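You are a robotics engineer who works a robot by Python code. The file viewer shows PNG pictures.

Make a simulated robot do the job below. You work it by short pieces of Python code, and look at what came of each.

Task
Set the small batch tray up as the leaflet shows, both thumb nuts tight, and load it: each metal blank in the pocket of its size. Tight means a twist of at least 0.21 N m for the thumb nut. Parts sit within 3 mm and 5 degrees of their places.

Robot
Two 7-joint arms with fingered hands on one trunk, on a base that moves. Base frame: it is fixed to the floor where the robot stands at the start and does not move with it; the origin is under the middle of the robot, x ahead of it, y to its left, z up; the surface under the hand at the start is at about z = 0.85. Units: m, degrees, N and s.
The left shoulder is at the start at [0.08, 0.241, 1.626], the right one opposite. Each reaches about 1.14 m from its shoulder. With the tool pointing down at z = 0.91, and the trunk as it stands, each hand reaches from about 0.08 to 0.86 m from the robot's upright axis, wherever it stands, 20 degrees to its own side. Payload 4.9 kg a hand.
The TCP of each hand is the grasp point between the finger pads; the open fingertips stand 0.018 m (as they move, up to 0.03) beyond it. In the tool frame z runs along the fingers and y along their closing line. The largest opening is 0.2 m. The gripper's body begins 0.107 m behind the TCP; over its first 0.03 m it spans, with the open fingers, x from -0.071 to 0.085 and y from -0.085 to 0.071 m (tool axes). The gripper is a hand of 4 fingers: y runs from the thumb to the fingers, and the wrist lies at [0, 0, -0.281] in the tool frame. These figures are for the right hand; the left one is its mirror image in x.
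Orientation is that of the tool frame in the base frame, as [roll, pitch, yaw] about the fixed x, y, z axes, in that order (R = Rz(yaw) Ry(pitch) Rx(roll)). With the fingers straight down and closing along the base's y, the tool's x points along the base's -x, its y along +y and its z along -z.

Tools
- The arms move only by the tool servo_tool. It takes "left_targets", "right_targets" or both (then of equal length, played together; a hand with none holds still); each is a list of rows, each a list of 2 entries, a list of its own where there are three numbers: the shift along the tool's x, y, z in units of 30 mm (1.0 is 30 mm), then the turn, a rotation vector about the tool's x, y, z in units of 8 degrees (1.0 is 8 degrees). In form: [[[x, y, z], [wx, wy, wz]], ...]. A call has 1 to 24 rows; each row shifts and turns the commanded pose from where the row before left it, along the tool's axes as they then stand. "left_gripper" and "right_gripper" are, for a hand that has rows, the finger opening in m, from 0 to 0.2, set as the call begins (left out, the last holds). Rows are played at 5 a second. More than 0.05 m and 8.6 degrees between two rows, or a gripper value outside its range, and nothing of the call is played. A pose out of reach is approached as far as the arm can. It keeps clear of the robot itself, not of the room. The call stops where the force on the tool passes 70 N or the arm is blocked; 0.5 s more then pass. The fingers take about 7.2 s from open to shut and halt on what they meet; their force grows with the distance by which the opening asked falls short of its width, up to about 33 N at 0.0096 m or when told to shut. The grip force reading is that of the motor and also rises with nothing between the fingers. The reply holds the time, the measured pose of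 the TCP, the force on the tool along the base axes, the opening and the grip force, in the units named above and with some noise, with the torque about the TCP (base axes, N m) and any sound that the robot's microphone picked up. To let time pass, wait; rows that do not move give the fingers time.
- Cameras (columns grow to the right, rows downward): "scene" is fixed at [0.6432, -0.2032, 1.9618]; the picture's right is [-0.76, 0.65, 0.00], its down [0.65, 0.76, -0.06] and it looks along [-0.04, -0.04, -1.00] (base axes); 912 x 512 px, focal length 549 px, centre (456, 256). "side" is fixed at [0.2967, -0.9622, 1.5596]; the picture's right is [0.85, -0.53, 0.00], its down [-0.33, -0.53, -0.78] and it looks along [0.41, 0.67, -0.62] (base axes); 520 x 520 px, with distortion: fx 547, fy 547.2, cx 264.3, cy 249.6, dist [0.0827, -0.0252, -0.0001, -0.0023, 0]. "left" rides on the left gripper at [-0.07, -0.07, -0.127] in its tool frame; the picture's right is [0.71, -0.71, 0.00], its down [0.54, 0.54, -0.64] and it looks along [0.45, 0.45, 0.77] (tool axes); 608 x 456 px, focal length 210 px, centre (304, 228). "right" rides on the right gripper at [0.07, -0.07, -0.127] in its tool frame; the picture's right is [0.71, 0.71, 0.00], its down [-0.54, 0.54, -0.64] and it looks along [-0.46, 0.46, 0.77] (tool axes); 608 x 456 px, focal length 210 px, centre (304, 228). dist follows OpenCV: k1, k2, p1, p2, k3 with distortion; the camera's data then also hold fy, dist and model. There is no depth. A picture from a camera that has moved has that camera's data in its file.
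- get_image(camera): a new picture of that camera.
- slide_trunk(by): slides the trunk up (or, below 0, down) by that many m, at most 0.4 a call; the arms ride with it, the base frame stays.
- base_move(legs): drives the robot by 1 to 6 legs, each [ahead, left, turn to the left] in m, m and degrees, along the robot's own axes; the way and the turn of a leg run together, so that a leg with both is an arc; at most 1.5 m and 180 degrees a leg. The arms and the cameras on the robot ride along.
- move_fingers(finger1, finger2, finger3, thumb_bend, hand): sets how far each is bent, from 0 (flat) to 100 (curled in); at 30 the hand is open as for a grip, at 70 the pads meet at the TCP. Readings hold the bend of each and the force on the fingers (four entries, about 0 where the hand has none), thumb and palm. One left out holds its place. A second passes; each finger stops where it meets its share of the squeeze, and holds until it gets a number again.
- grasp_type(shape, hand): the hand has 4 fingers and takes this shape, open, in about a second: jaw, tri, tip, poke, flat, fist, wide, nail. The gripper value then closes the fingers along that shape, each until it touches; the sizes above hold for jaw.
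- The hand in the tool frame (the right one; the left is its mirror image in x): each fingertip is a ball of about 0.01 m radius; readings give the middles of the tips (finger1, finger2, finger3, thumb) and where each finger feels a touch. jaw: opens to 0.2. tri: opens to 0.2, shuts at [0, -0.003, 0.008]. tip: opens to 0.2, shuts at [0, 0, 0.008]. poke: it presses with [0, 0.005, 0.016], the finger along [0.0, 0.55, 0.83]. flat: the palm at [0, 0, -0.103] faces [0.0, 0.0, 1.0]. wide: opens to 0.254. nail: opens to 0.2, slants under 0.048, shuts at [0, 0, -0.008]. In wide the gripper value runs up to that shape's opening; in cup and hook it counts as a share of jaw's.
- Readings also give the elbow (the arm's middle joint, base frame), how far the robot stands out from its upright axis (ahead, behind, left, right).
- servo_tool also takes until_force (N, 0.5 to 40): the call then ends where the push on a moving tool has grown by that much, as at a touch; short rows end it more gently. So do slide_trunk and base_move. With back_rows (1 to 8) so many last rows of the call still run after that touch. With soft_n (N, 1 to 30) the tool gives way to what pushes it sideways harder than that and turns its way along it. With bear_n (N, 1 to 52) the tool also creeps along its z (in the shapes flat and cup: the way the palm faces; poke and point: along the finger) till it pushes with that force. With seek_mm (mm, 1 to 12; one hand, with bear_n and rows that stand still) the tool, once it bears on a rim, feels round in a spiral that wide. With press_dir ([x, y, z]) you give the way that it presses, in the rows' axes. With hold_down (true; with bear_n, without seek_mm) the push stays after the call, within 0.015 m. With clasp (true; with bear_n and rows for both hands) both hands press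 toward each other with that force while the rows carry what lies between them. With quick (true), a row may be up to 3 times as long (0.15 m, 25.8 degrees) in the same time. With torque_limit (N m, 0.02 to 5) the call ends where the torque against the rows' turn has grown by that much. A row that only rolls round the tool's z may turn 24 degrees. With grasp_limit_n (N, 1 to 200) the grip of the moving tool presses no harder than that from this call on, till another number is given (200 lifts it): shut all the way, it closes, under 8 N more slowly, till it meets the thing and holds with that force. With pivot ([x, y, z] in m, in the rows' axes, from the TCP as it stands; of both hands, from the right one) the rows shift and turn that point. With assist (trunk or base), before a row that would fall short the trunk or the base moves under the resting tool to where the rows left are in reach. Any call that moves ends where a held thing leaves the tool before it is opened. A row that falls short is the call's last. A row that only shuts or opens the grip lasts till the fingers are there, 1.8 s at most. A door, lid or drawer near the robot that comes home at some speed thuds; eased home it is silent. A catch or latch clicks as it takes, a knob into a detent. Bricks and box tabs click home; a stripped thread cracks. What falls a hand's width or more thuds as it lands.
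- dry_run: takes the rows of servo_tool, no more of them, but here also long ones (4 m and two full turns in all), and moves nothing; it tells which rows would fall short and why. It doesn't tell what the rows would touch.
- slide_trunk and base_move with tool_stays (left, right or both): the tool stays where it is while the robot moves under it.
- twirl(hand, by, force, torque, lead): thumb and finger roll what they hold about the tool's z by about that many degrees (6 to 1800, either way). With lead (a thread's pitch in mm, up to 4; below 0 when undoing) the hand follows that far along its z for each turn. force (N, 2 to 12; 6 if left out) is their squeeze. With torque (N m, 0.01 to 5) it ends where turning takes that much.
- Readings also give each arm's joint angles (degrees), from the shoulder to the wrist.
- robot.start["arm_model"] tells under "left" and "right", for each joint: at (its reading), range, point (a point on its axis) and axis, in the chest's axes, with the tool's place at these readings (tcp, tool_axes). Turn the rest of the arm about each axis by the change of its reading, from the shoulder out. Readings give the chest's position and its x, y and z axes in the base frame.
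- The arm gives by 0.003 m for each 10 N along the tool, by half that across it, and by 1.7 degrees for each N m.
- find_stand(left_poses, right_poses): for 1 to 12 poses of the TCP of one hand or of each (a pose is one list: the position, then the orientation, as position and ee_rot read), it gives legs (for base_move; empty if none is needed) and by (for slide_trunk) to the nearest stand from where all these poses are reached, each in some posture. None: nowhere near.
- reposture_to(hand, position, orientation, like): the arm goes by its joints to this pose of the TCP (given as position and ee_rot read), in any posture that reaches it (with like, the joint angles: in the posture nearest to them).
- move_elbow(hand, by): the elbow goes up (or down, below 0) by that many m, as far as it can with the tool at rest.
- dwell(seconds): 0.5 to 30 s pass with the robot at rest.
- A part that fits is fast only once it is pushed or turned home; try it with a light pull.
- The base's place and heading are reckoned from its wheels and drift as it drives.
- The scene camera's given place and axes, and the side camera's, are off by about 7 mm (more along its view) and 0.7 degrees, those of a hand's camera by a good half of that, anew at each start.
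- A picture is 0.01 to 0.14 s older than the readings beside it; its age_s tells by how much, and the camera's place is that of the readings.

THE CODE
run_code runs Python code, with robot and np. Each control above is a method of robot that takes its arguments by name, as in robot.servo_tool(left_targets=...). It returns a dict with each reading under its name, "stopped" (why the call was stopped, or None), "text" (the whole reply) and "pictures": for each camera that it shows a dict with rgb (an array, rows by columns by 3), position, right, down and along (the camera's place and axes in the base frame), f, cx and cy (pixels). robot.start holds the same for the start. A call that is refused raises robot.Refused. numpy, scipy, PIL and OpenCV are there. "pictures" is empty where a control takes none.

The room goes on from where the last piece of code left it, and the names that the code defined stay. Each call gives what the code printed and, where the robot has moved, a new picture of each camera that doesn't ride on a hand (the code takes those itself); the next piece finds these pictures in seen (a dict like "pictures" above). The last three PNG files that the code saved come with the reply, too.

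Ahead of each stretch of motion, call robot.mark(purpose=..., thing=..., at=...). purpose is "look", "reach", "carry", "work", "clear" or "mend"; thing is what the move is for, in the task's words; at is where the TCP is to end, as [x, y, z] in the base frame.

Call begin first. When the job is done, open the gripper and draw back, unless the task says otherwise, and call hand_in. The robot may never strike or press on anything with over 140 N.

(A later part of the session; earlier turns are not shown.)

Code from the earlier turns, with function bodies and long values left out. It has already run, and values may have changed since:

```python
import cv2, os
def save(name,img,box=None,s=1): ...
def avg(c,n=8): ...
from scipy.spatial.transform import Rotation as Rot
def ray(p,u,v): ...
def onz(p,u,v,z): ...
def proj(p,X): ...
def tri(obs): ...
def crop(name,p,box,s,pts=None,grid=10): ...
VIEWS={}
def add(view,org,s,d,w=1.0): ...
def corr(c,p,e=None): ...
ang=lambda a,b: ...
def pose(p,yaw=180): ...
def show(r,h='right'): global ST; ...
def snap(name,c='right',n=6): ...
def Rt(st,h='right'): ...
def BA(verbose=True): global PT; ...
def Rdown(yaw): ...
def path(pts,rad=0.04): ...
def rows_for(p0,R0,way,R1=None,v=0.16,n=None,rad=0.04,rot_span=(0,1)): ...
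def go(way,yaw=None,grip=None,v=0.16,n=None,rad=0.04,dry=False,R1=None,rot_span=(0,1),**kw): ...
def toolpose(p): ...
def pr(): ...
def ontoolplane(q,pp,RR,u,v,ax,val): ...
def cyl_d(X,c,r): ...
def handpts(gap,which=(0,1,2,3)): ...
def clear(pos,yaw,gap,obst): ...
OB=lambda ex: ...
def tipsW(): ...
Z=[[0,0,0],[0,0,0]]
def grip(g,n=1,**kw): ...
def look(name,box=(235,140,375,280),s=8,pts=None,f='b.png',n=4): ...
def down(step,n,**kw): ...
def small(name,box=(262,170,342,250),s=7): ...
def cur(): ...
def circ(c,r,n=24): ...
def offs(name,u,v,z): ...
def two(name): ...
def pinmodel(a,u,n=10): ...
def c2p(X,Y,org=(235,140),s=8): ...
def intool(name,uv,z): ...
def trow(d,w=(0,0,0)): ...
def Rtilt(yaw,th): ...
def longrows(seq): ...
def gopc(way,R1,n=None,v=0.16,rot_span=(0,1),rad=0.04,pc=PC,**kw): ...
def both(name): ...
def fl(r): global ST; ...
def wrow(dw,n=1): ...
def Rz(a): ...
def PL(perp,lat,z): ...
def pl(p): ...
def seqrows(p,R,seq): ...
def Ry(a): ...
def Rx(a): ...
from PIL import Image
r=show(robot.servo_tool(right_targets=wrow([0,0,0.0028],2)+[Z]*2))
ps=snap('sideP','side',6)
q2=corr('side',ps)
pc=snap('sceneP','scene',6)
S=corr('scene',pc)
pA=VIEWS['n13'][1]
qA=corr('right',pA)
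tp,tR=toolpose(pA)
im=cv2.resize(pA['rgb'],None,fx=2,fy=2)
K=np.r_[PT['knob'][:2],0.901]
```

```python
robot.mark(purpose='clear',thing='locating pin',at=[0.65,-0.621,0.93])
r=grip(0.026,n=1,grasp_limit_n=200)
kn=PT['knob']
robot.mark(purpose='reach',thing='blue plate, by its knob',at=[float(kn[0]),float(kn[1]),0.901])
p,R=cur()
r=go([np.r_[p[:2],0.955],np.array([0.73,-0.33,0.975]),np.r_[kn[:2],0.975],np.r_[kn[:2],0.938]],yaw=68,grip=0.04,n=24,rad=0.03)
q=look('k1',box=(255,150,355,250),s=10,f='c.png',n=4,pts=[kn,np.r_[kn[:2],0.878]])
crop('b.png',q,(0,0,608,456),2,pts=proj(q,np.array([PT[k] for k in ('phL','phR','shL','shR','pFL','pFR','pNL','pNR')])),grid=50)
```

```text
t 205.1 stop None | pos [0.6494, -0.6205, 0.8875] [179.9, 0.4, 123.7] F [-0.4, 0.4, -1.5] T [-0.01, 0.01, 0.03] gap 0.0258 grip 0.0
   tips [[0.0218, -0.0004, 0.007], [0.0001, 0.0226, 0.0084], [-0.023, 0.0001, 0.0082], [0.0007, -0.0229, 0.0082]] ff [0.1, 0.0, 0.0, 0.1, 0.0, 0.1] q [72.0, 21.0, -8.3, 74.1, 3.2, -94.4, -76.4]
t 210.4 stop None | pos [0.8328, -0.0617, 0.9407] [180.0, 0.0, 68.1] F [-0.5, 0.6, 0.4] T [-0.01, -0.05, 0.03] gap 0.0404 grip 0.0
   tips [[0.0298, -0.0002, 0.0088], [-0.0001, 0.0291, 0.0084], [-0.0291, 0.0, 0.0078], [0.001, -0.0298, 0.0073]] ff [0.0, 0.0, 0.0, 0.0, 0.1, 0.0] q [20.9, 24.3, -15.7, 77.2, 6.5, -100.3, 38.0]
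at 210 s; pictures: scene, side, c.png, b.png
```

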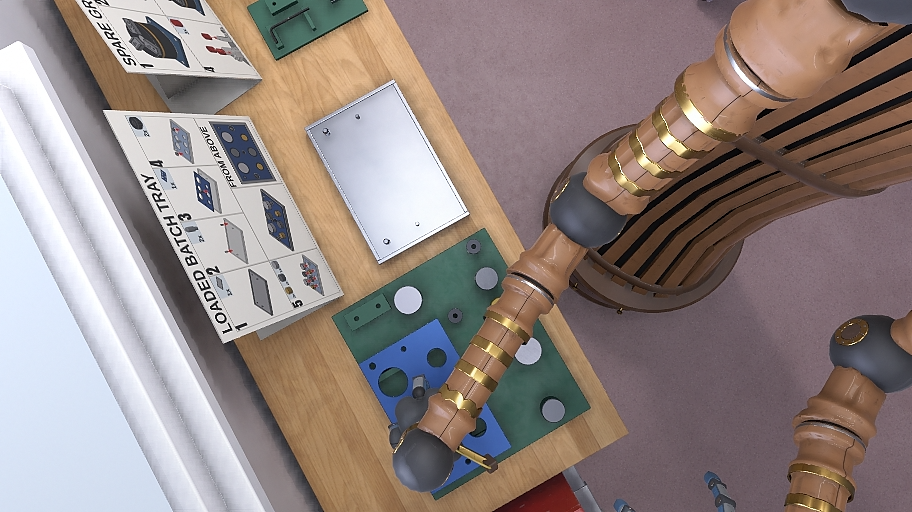

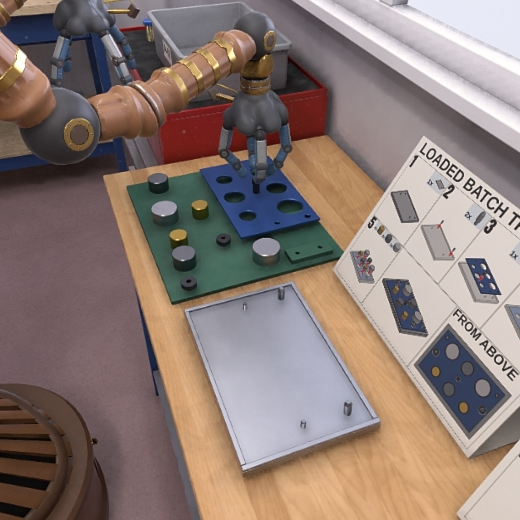

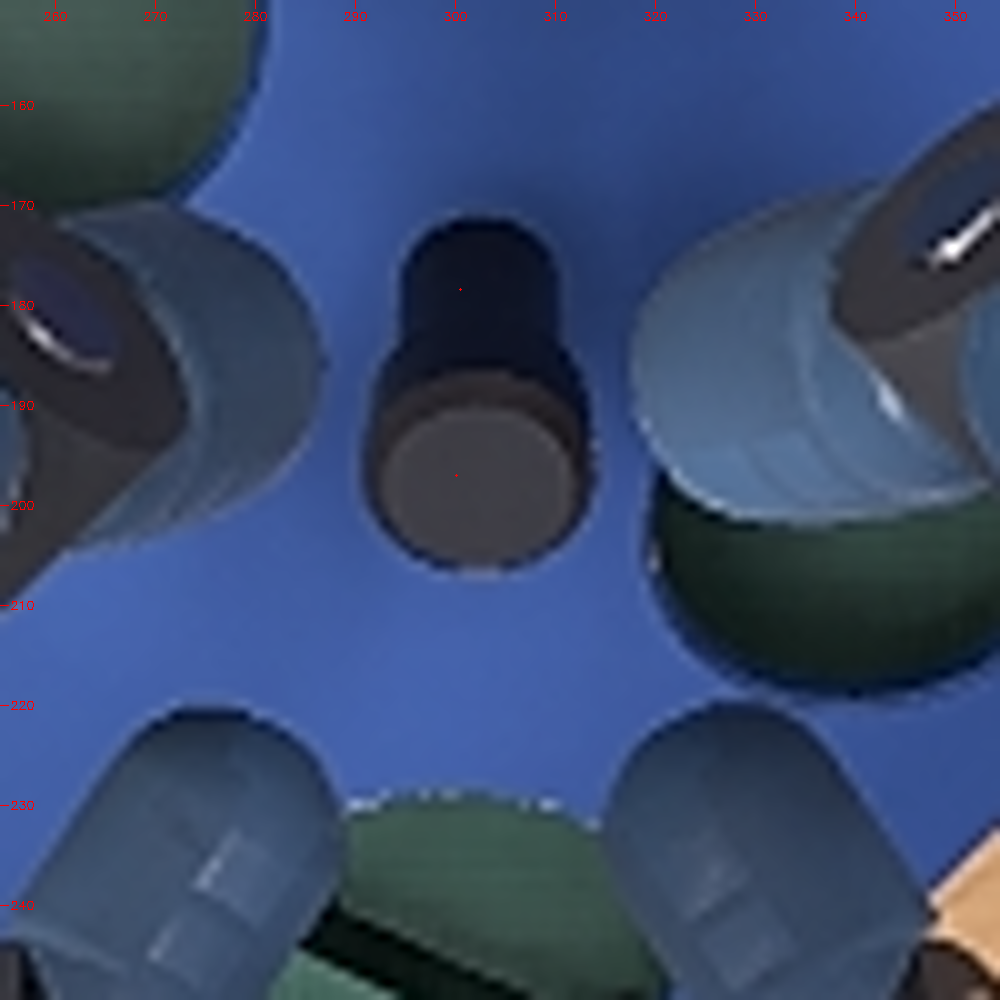

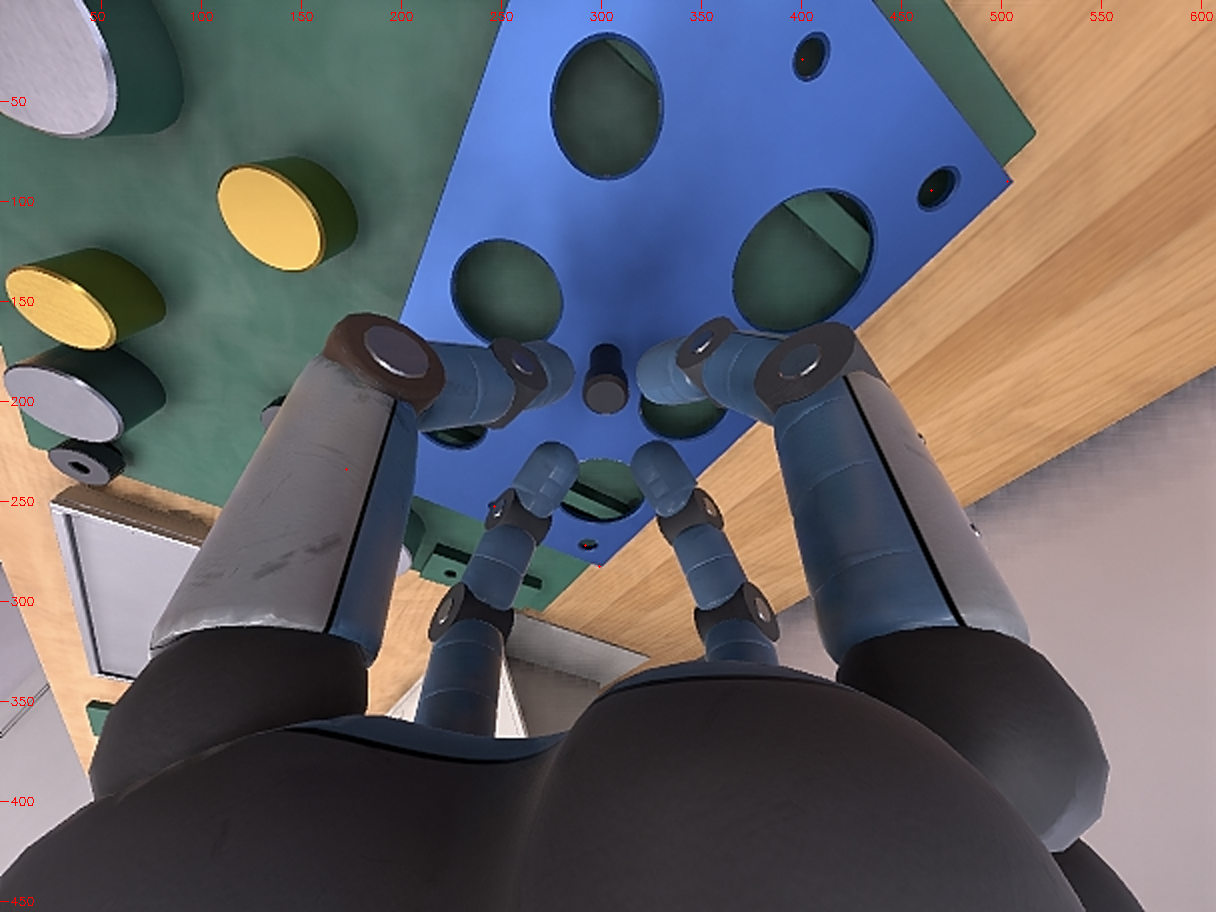

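```python
ps=snap('sideT','side',8); pc=snap('sceneT','scene',8)
o1=offs('k1',302.2,197.8,0.912); o2=offs('k1',302.5,178.5,0.878); p,R=cur(); print(o1,o2,p)
o=(o1+o2)/2
r=go([np.r_[p[:2]+o[:2],0.9015]],v=0.08)
q=look('k2',box=(255,170,355,270),s=10,f='c.png',n=3,pts=[np.r_[cur()[0][:2],0.912]])
r=grip(0.0,n=1,grasp_limit_n=16); print(r.get('right_touch'))
q=look('k3',box=(255,170,355,270),s=10,f='b.png',n=3,pts=[np.r_[cur()[0][:2],0.912]])
crop('a.png',corr('side',ps),(225,275,385,440),7)
```

```text
[ 0.0005 -0.0007 -0.0293] [ 0.0004  0.0001 -0.0633] [ 0.8337 -0.062   0.941 ]
t 211.7 stop None | pos [0.8324, -0.0621, 0.901] [-180.0, -0.1, 68.2] F [0.3, -0.5, -0.5] T [-0.02, 0.0, -0.03] gap 0.0404 grip 0.1
   tips [[0.0298, -0.0002, 0.0088], [-0.0001, 0.0291, 0.0084], [-0.0291, 0.0, 0.0078], [0.001, -0.0298, 0.0073]] ff [0.1, 0.0, 0.1, 0.1, 0.0, 0.1] q [20.5, 24.1, -15.5, 72.0, 6.4, -95.0, 37.6]
t 213.5 stop None | pos [0.8325, -0.0621, 0.9005] [-180.0, -0.1, 68.2] F [0.6, 1.3, -0.4] T [0.02, 0.01, 0.0] gap 0.01 grip 11.1
   tips [[0.0146, -0.0007, 0.008], [0.0004, 0.0148, 0.0089], [-0.0145, 0.0001, 0.0081], [-0.0001, -0.0149, 0.0076]] ff [10.8, 11.0, 8.5, 0.0, 11.7, 0.0] q [20.5, 24.1, -15.5, 71.9, 6.4, -95.0, 37.5]
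[[0.0081, 0.0001, 0.0078], [-0.0002, 0.0091, 0.0088], [-0.0067, -0.0005, 0.0082], [0.0007, -0.0078, 0.0089]]
at 214 s; pictures: scene, side, c.png, b.png, a.png
```

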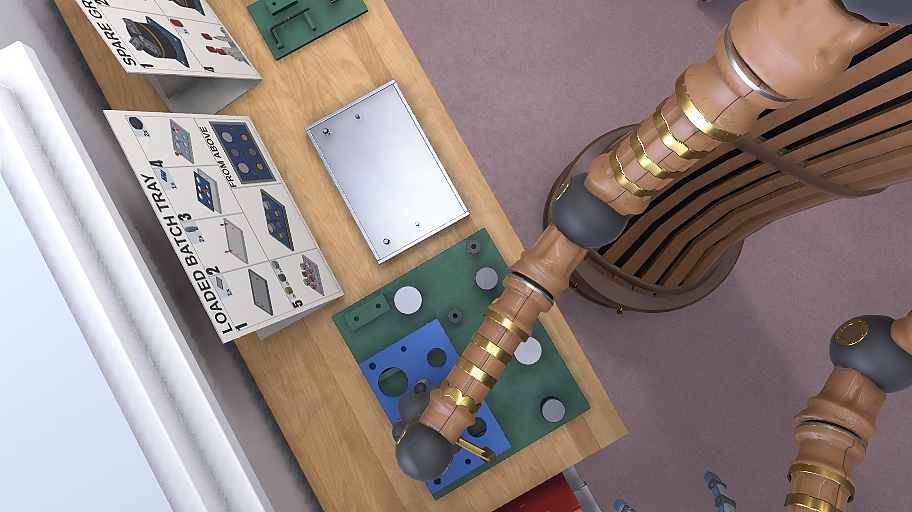

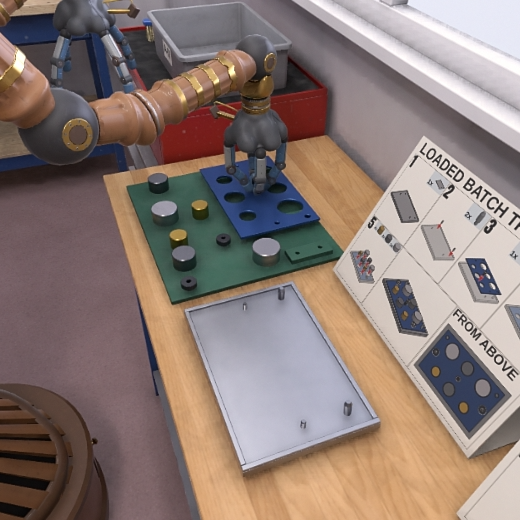

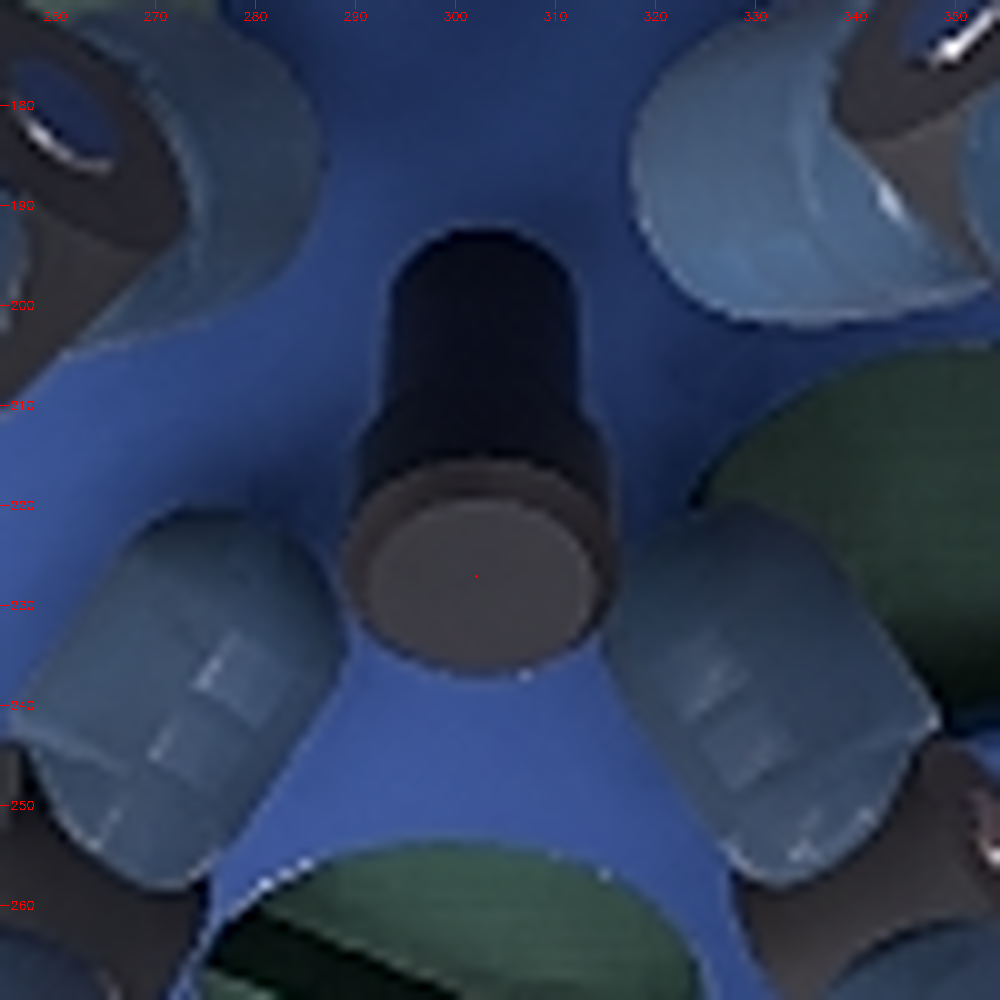

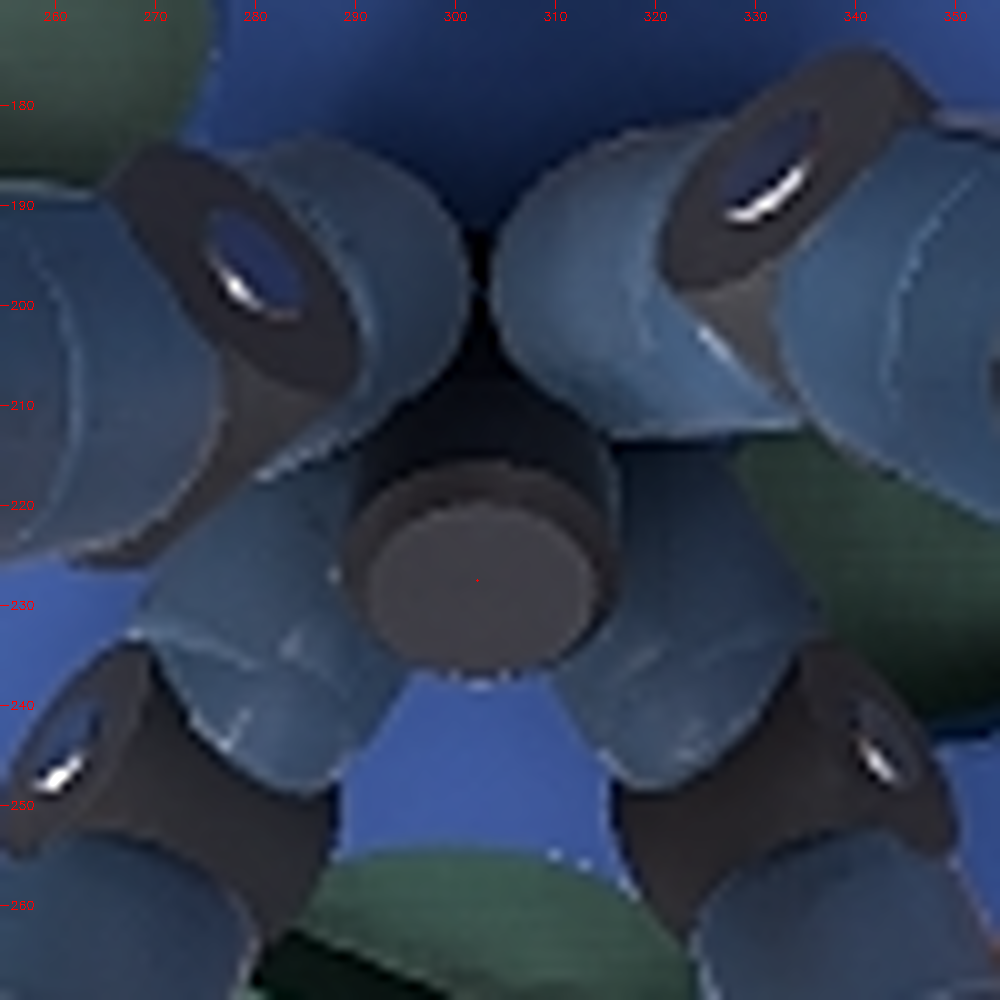

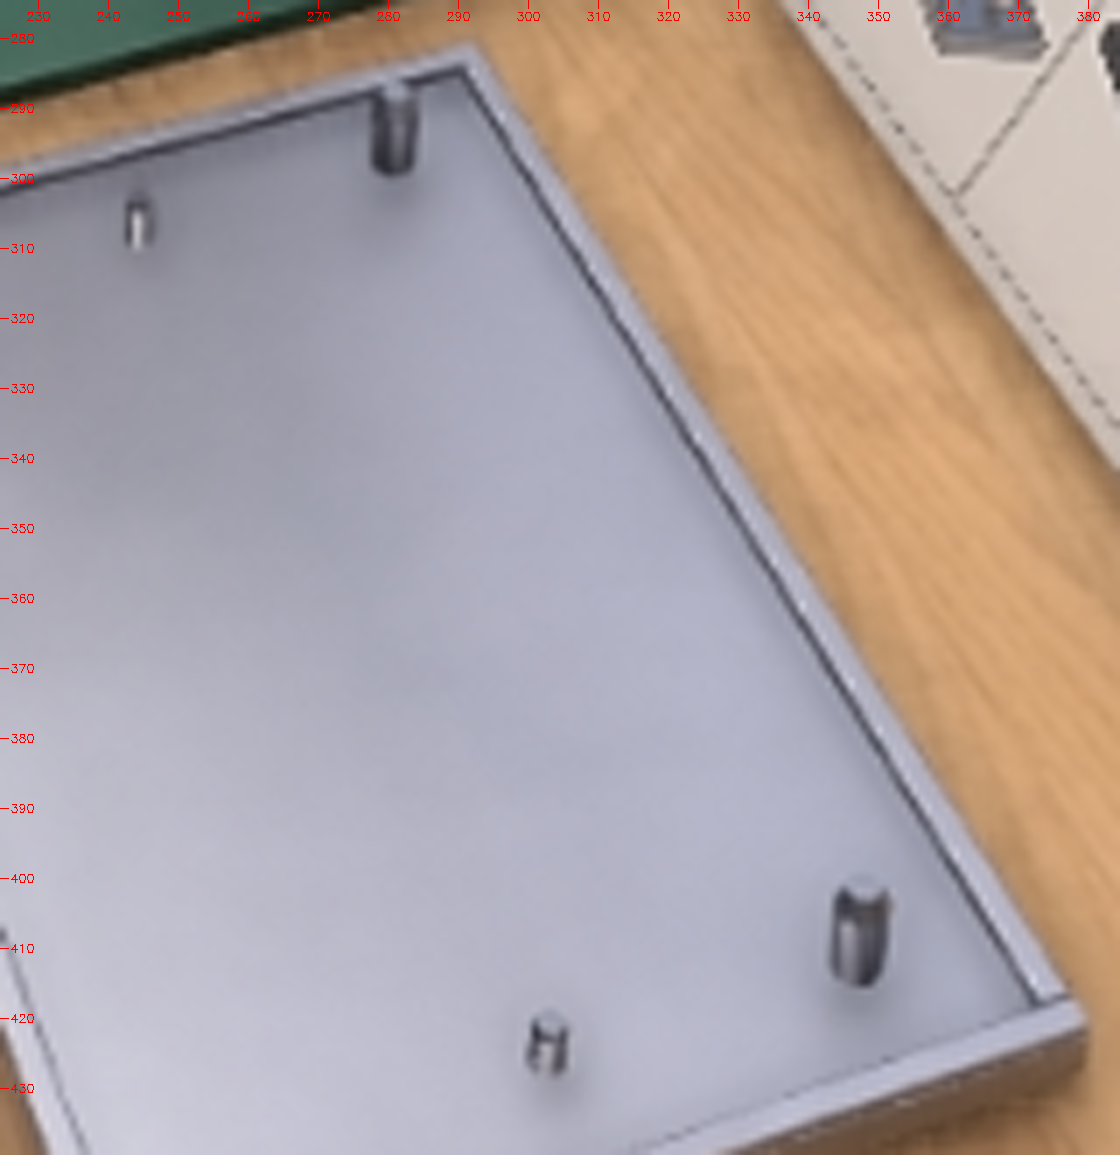

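```python
pG,RG=cur()
h1=np.array([0.6992,-0.3703]); h2=np.array([0.6497,-0.6212])
a_pl=np.arctan2(*(PT['phL']-PT['phR'])[1::-1]); a_tr=np.radians(79.0)
dA=np.degrees(a_tr-a_pl); print(dA, np.degrees(np.arctan2(*(h1-h2)[::-1])), np.linalg.norm(h1-h2), np.linalg.norm(PT['phL']-PT['phR']))
Kt=(h1+h2)/2+(Rz(dA)@(PT['knob']-(PT['phL']+PT['phR'])/2))[:2]; print(Kt)
robot.mark(purpose='carry',thing='blue plate',at=[float(Kt[0]),float(Kt[1]),0.894])
r=show(robot.servo_tool(right_targets=[Z]+wrow([0,0,0.004],2)+wrow([0,0,0.008],2))); print(r.get('right_touch'))
def tiles(view,uvs,h=18,s=8):
    p=VIEWS[view][1]; out=[]
    for u,v in uvs:
        x0=int(np.clip(round(u)-h,0,p['rgb'].shape[1]-2*h)); y0=int(np.clip(round(v)-h,0,p['rgb'].shape[0]-2*h))
        out.append(crop(None,p,(x0,y0,x0+2*h,y0+2*h),s,pts=[(u,v)]))
    return np.hstack(out)
q4=look('k4',box=(0,0,608,456),s=2,f='b.png',n=3)
q3=corr('right',VIEWS['k3'][1]); uv=proj(q3,np.array([PT[k] for k in ('phL','pFL','phR','pFR','knob')]))
Image.fromarray(np.vstack([tiles('k3',uv),tiles('k4',uv)])).save('a.png'); print(uv)
```

```text
-1.204565048639471 78.83945802359852 0.25573630950649145 0.25411996095890044
[ 0.6083 -0.4827]
t 215.1 stop None | pos [0.8317, -0.0632, 0.9131] [-180.0, -0.1, 68.2] F [0.3, 0.3, -7.0] T [-0.03, -0.01, -0.02] gap 0.01 grip 16.2
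   tips [[0.0146, -0.0007, 0.008], [0.0002, 0.0136, 0.0075], [-0.0145, 0.0001, 0.0081], [-0.0001, -0.0149, 0.0076]] ff [14.2, 15.3, 12.7, 0.0, 15.5, 0.0] q [20.6, 23.9, -15.4, 73.9, 6.3, -96.8, 37.5]
[[0.0073, 0.0001, 0.0082], [-0.0001, 0.008, 0.0085], [-0.0066, 0.0005, 0.0091], [0.0, -0.0075, 0.0071]]
[[508.3558 106.396 ]
 [555.9675 101.1136]
 [292.6357 298.3792]
 [299.9451 308.9388]
 [303.0477 228.3272]]
at 215 s; pictures: scene, side, b.png, a.png
```

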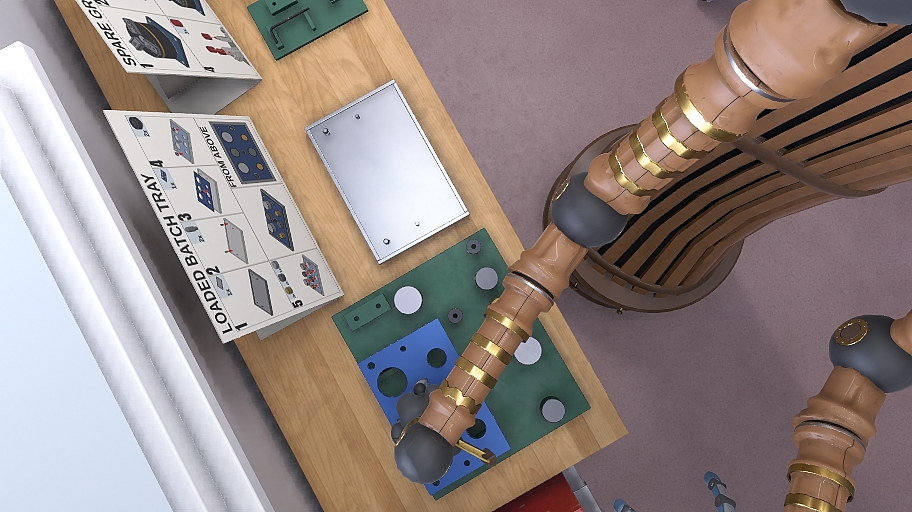

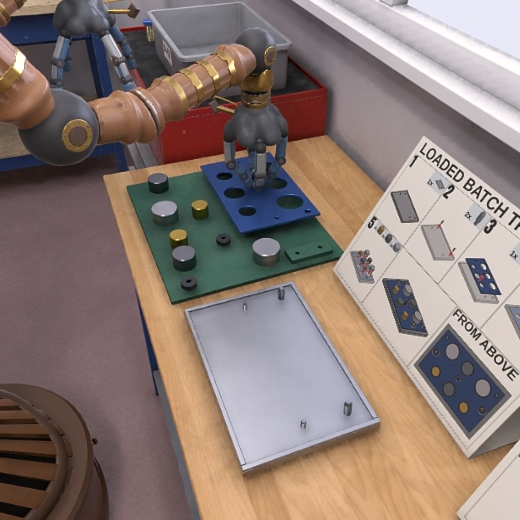

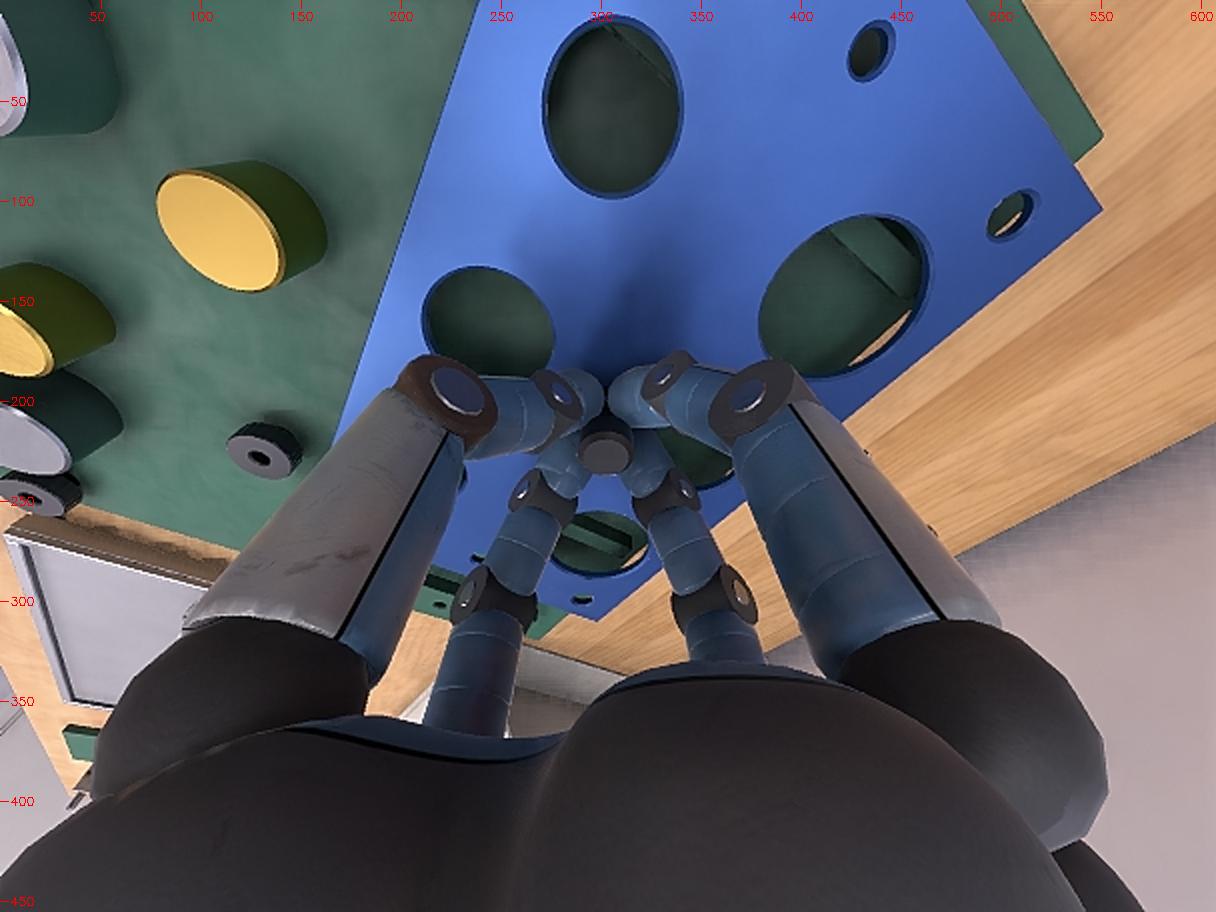

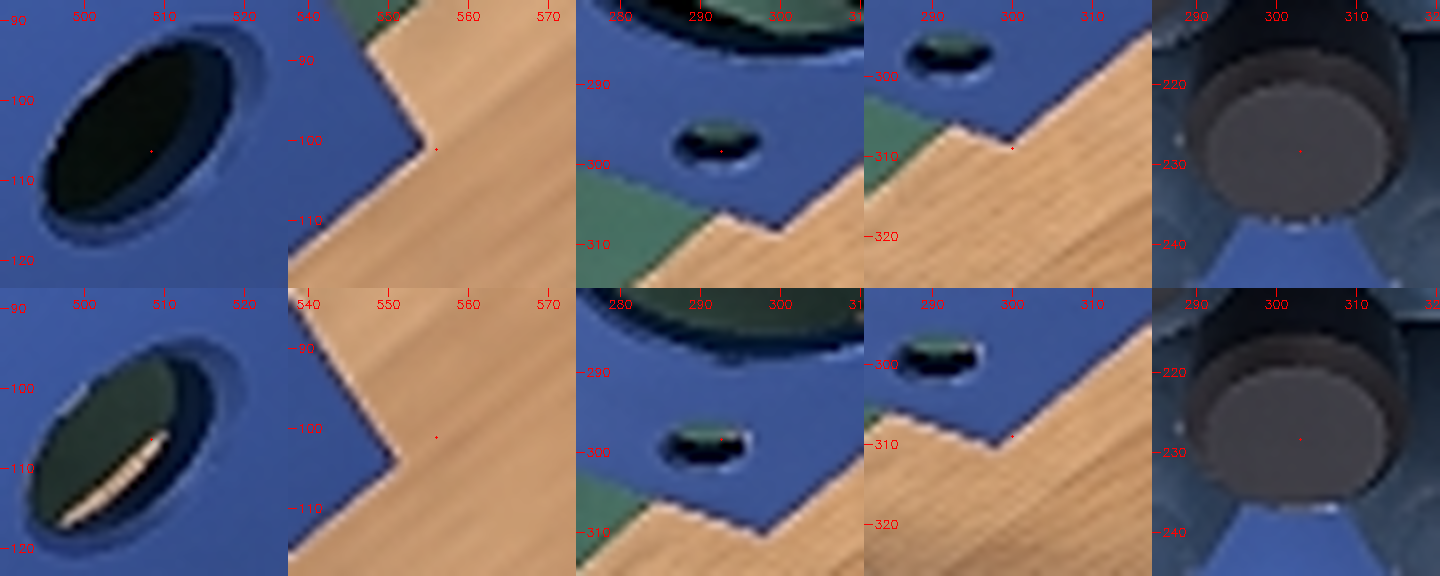

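```python
from scipy.ndimage import map_coordinates, gaussian_filter1d
from scipy.optimize import least_squares
Cp=np.mean([PT[k] for k in('pFL','pFR','pNL','pNR')],0)
ang=np.degrees(np.arctan2(*((PT['pFL']+PT['pNL']-PT['pFR']-PT['pNR'])[1::-1])))-90
PM={k:Rz(-ang)@(PT[k]-Cp) for k in ('pFL','pFR','pNL','pNR','phL','phR','shL','shR','knob','lL','lR','mF','mN','sL','sR')}
print(ang,{k:(v*1000).round(1).tolist() for k,v in PM.items()})
HX,HY=0.089,0.1438
# occlusion mask of the closed hand in the hand camera
occ=np.zeros((456,608),np.uint8)
for poly in ([(90,315),(190,185),(215,170),(300,178),(335,168),(400,175),(505,312),(608,380),(608,456),(0,456),(0,380)],):
    cv2.fillPoly(occ,[np.array(poly)],1)
for poly in ([(272,296),(330,272),(333,320),(272,320)],[(357,262),(368,245),(378,268),(366,280)],[(213,280),(228,262),(236,275),(222,300),(208,296)]):
    cv2.fillPoly(occ,[np.array(poly)],0)
def edgepts():
    P=[];T=[]
    for a,b in(((-HX,-HY),(-HX,HY)),((-HX,HY),(HX,HY)),((HX,HY),(HX,-HY)),((HX,-HY),(-HX,-HY))):
        a=np.r_[a,0];b=np.r_[b,0]; L=np.linalg.norm(b-a)
        for s in np.arange(0.004,L-0.003,0.003): P.append(a+(b-a)*s/L); T.append((b-a)/L)
    return np.array(P),np.array(T)
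EP,ET=edgepts()
def platefit(view,c0,R0,draw=None,extra=None):
    p=VIEWS[view][1]; q=corr('right',p); f=p['rgb'].astype(float); bl=(f[...,2]-0.5*(f[...,0]+f[...,1]))/(f.sum(2)+30)
    bl2=f[...,2]-0.75*f[...,0]-0.55*f[...,1]
    c,R=np.array(c0,float),R0.copy()
    for it,w in enumerate((9,4,2.5,2.5)):
        uv=proj(q,c+EP@R.T); t=proj(q,c+(EP+0.001*ET)@R.T)-uv; t/=np.linalg.norm(t,axis=1)[:,None]; n=np.c_[-t[:,1],t[:,0]]
        inw=proj(q,c+EP@R.T*0.97)-uv; n*=np.sign((n*inw).sum(1))[:,None]
        ok=(uv[:,0]>6)&(uv[:,0]<601)&(uv[:,1]>6)&(uv[:,1]<449)
        ok[ok]=occ[uv[ok,1].round().astype(int),uv[ok,0].round().astype(int)]==0
        ss=np.arange(-w,w+.01,0.1); I=[];Q=[]
        for i in np.where(ok)[0]:
            xy=uv[i]+ss[:,None]*n[i]; pr_=map_coordinates(bl2,[xy[:,1],xy[:,0]],order=1); g=gaussian_filter1d(pr_,7,order=1)
            j=g.argmax()
            if g[j]*10>8 and 0<j<len(ss)-1: I.append(i); Q.append(xy[j])
        I=np.array(I);Q=np.array(Q)
        def res(x):
            R2=Rot.from_rotvec(x[3:]).as_matrix()@R
            r=[((proj(q,c+x[:3]+EP[I]@R2.T)-Q)*n[I]).sum(1)]
            if extra:
                for X,u in extra: r.append(2*(proj(q,c+x[:3]+R2@X)[0]-u))
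            return np.concatenate(r)
        s=least_squares(res,np.zeros(6),loss='soft_l1',f_scale=0.3,x_scale=0.001); c=c+s.x[:3]; R=Rot.from_rotvec(s.x[3:]).as_matrix()@R
    tp,tR=toolpose(p)
    print(view,'n',len(I),'rms',np.sqrt(np.mean(s.fun**2)).round(2),'c',c,'rpy',Rot.from_matrix(R).as_euler('xyz',degrees=True).round(2),'| tool',(tR.T@(c-tp)*1000).round(1))
    if draw: crop(draw,q,(0,0,608,456),2,pts=Q,grid=50)
    return c,R,tR.T@(c-tp),tR.T@R
f3=platefit('k3',Cp,Rz(ang))
f1=platefit('k1',Cp,Rz(ang))
tp,tR=toolpose(VIEWS['k4'][1]); f4=platefit('k4',tp+tR@f3[2],tR@f3[3],draw='b.png')
```

```text
-9.725748096518657 {'pFL': [89.1, 144.3, -0.0], 'pFR': [89.0, -143.7, 0.0], 'pNL': [-89.1, 143.3, 0.0], 'pNR': [-89.0, -143.9, -0.0], 'phL': [67.8, 127.1, 0.2], 'phR': [67.5, -127.1, 0.2], 'shL': [-2.1, 125.0, 0.2], 'shR': [-2.1, -125.2, 0.2], 'knob': [0.2, 0.3, 34.1], 'lL': [47.4, 79.2, 0.0], 'lR': [47.6, -79.8, 0.1], 'mF': [49.4, -0.2, 0.0], 'mN': [-52.1, -0.5, 0.1], 'sL': [-50.0, 77.2, 0.1], 'sR': [-49.9, -77.6, 0.1]}
k3 n 149 rms 0.16 c [ 0.8321 -0.0626  0.8779] rpy [-0.08 -0.17 -9.86] | tool [ 0.3 -0.1 22.5]
k1 n 88 rms 0.22 c [ 0.8344 -0.0618  0.8796] rpy [-0.13 -0.   -9.87] | tool [ 0.2 -0.3 61.7]
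k4 n 151 rms 0.15 c [ 0.8317 -0.0636  0.8913] rpy [ -0.98  -0.72 -10.57] | tool [ 0.1  0.  22.6]
at 215 s; pictures: b.png
```

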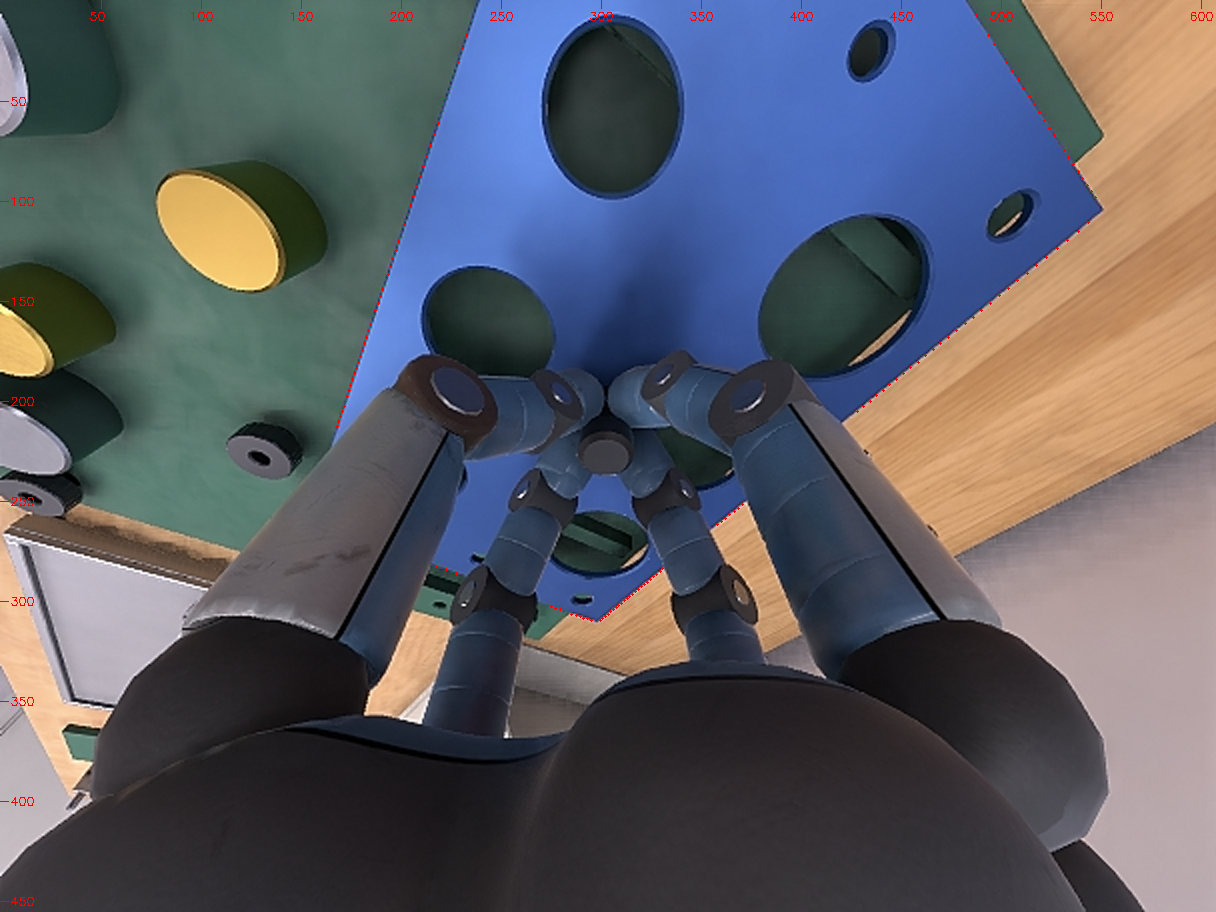

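```python
Rw=Rz(-11.1); R1=Rw@f4[3].T; tgt=np.r_[Kt,0.909]-R1@f4[2]; print(tgt,Rot.from_matrix(R1).as_euler('xyz',degrees=True))
p,R=cur()
r=go([np.array([p[0]-0.008,p[1]-0.003,0.950]),np.array([0.70,-0.24,0.950]),np.r_[tgt[:2],0.950],tgt],R1=R1,n=24,rad=0.025); print(r.get('right_touch'))
q=look('k5',box=(0,0,608,456),s=2,f='b.png',n=4)
tp,tR=toolpose(VIEWS['k5'][1]); f5=platefit('k5',tp+tR@f4[2],tR@f4[3],draw='b.png')
ps=snap('sk5','side',4); crop('a.png',corr('side',ps),(175,260,395,480),5)
```

```text
[ 0.6085 -0.4832  0.9316] [-178.9812   -0.9165   67.6759]
t 220.3 stop None | pos [0.6095, -0.4831, 0.9305] [-179.1, -1.0, 67.7] F [0.0, -0.6, -6.0] T [0.0, -0.05, -0.01] gap 0.0103 grip 16.0
   tips [[0.0146, -0.0007, 0.008], [0.0002, 0.0136, 0.0075], [-0.0145, 0.0001, 0.0081], [-0.0001, -0.0149, 0.0076]] ff [14.8, 15.4, 12.5, 0.0, 15.2, 0.0] q [52.4, 6.4, 6.7, 99.5, 0.1, -106.8, -15.3]
[[0.0078, -0.0001, 0.0082], [-0.0002, 0.0077, 0.0081], [-0.0079, -0.0001, 0.0081], [-0.0001, -0.0087, 0.0077]]
k5 n 151 rms 0.23 c [ 0.6081 -0.4825  0.9069] rpy [ -0.22  -0.09 -10.44] | tool [ 0.5 -0.2 22.7]
at 220 s; pictures: scene, side, b.png, a.png
```

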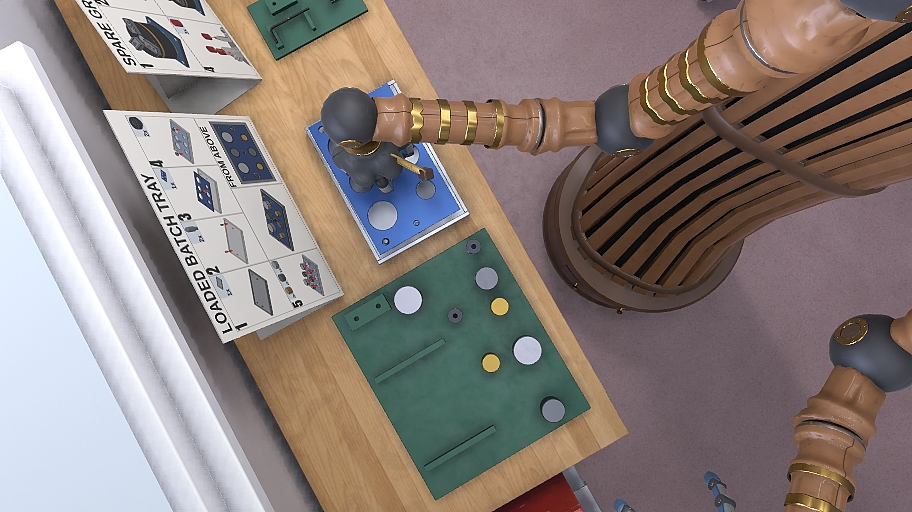

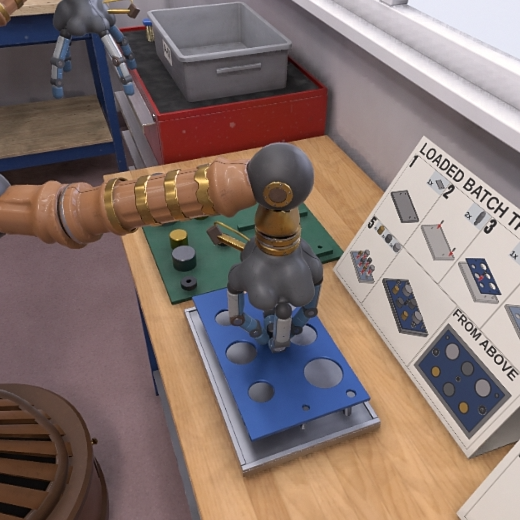

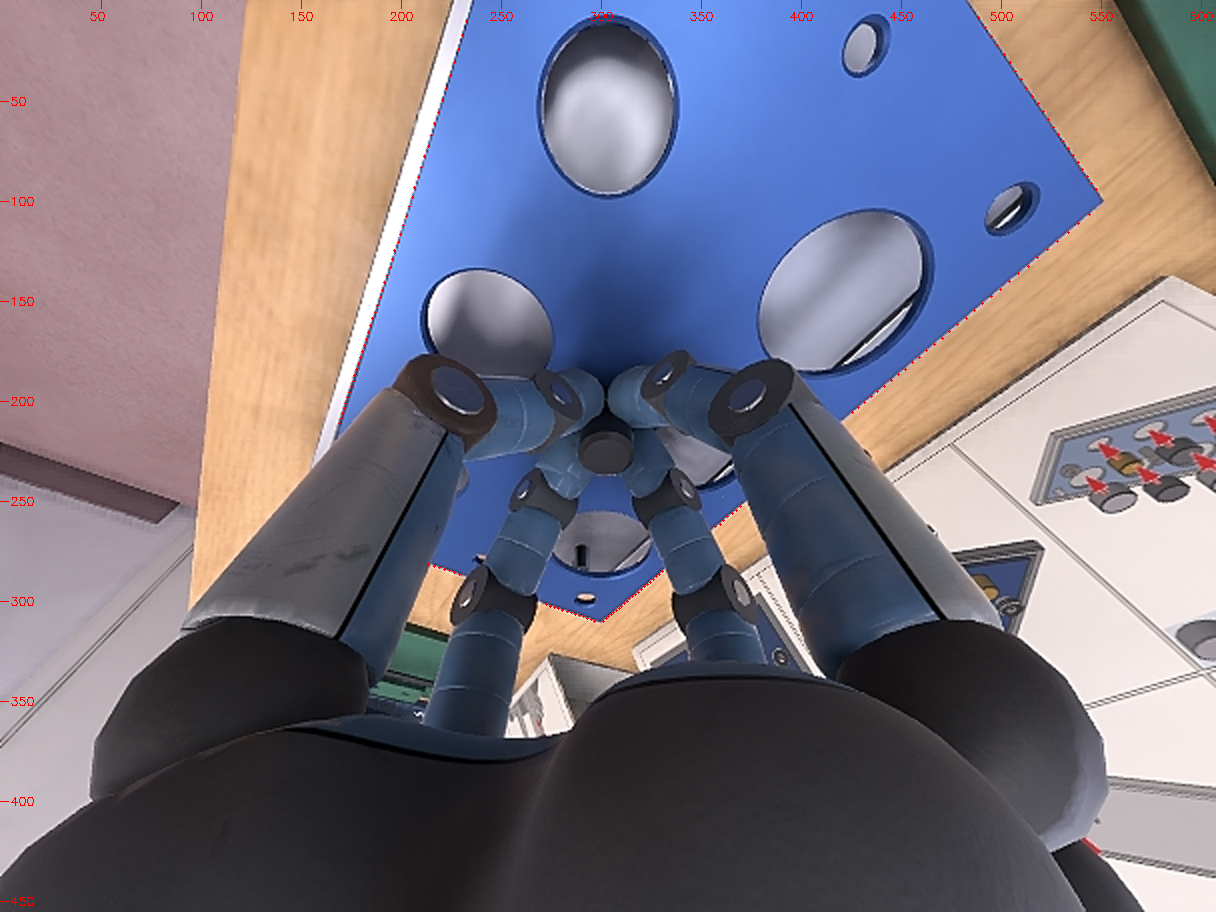

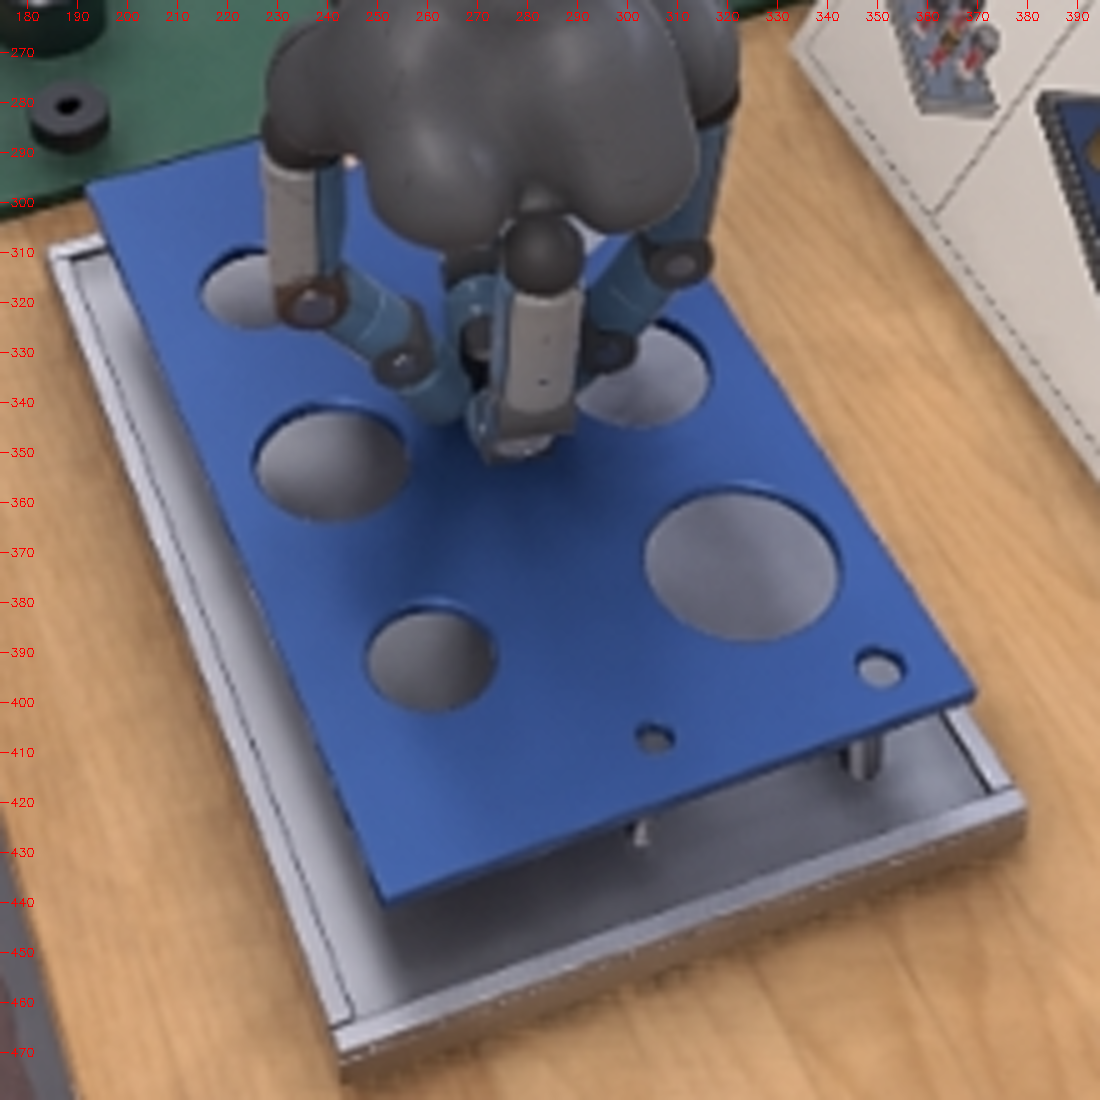

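```python
pc=snap('ck5','scene',6); S=corr('scene',pc); Sd=corr('side',VIEWS['sk5'][1])
c,Rp=f5[:2]
u1=proj(S,np.array([np.r_[h1,0.891],np.r_[h2,0.891]])); u2=proj(Sd,np.array([np.r_[h1,0.891],np.r_[h2,0.891]]))
v1=proj(S,np.array([c+Rp@PM['phL'],c+Rp@PM['pFR']])); v2=proj(Sd,np.array([c+Rp@PM['shR'],c+Rp@PM['phR']]))
Image.fromarray(np.vstack([np.hstack([tiles('sceneT',u1,9,18),tiles('sideT',u2,9,18)]),np.hstack([tiles('ck5',v1,9,18),tiles('sk5',v2,9,18)])])).save('a.png')
print(u1,u2,v1,v2,c+Rp@PM['phL'],c+Rp@PM['phR'],h1,h2)
```

```text
[[385.7966 240.3022]
 [324.8323 128.3294]] [[280.6358 288.1851]
 [347.6295 403.3837]] [[385.4112 239.3276]
 [308.8665 125.1421]] [[303.6564 409.2081]
 [349.0327 394.8831]] [ 0.6978 -0.3698  0.9067] [ 0.6515 -0.6196  0.9076] [ 0.6992 -0.3703] [ 0.6497 -0.6212]
at 220 s; pictures: a.png
```

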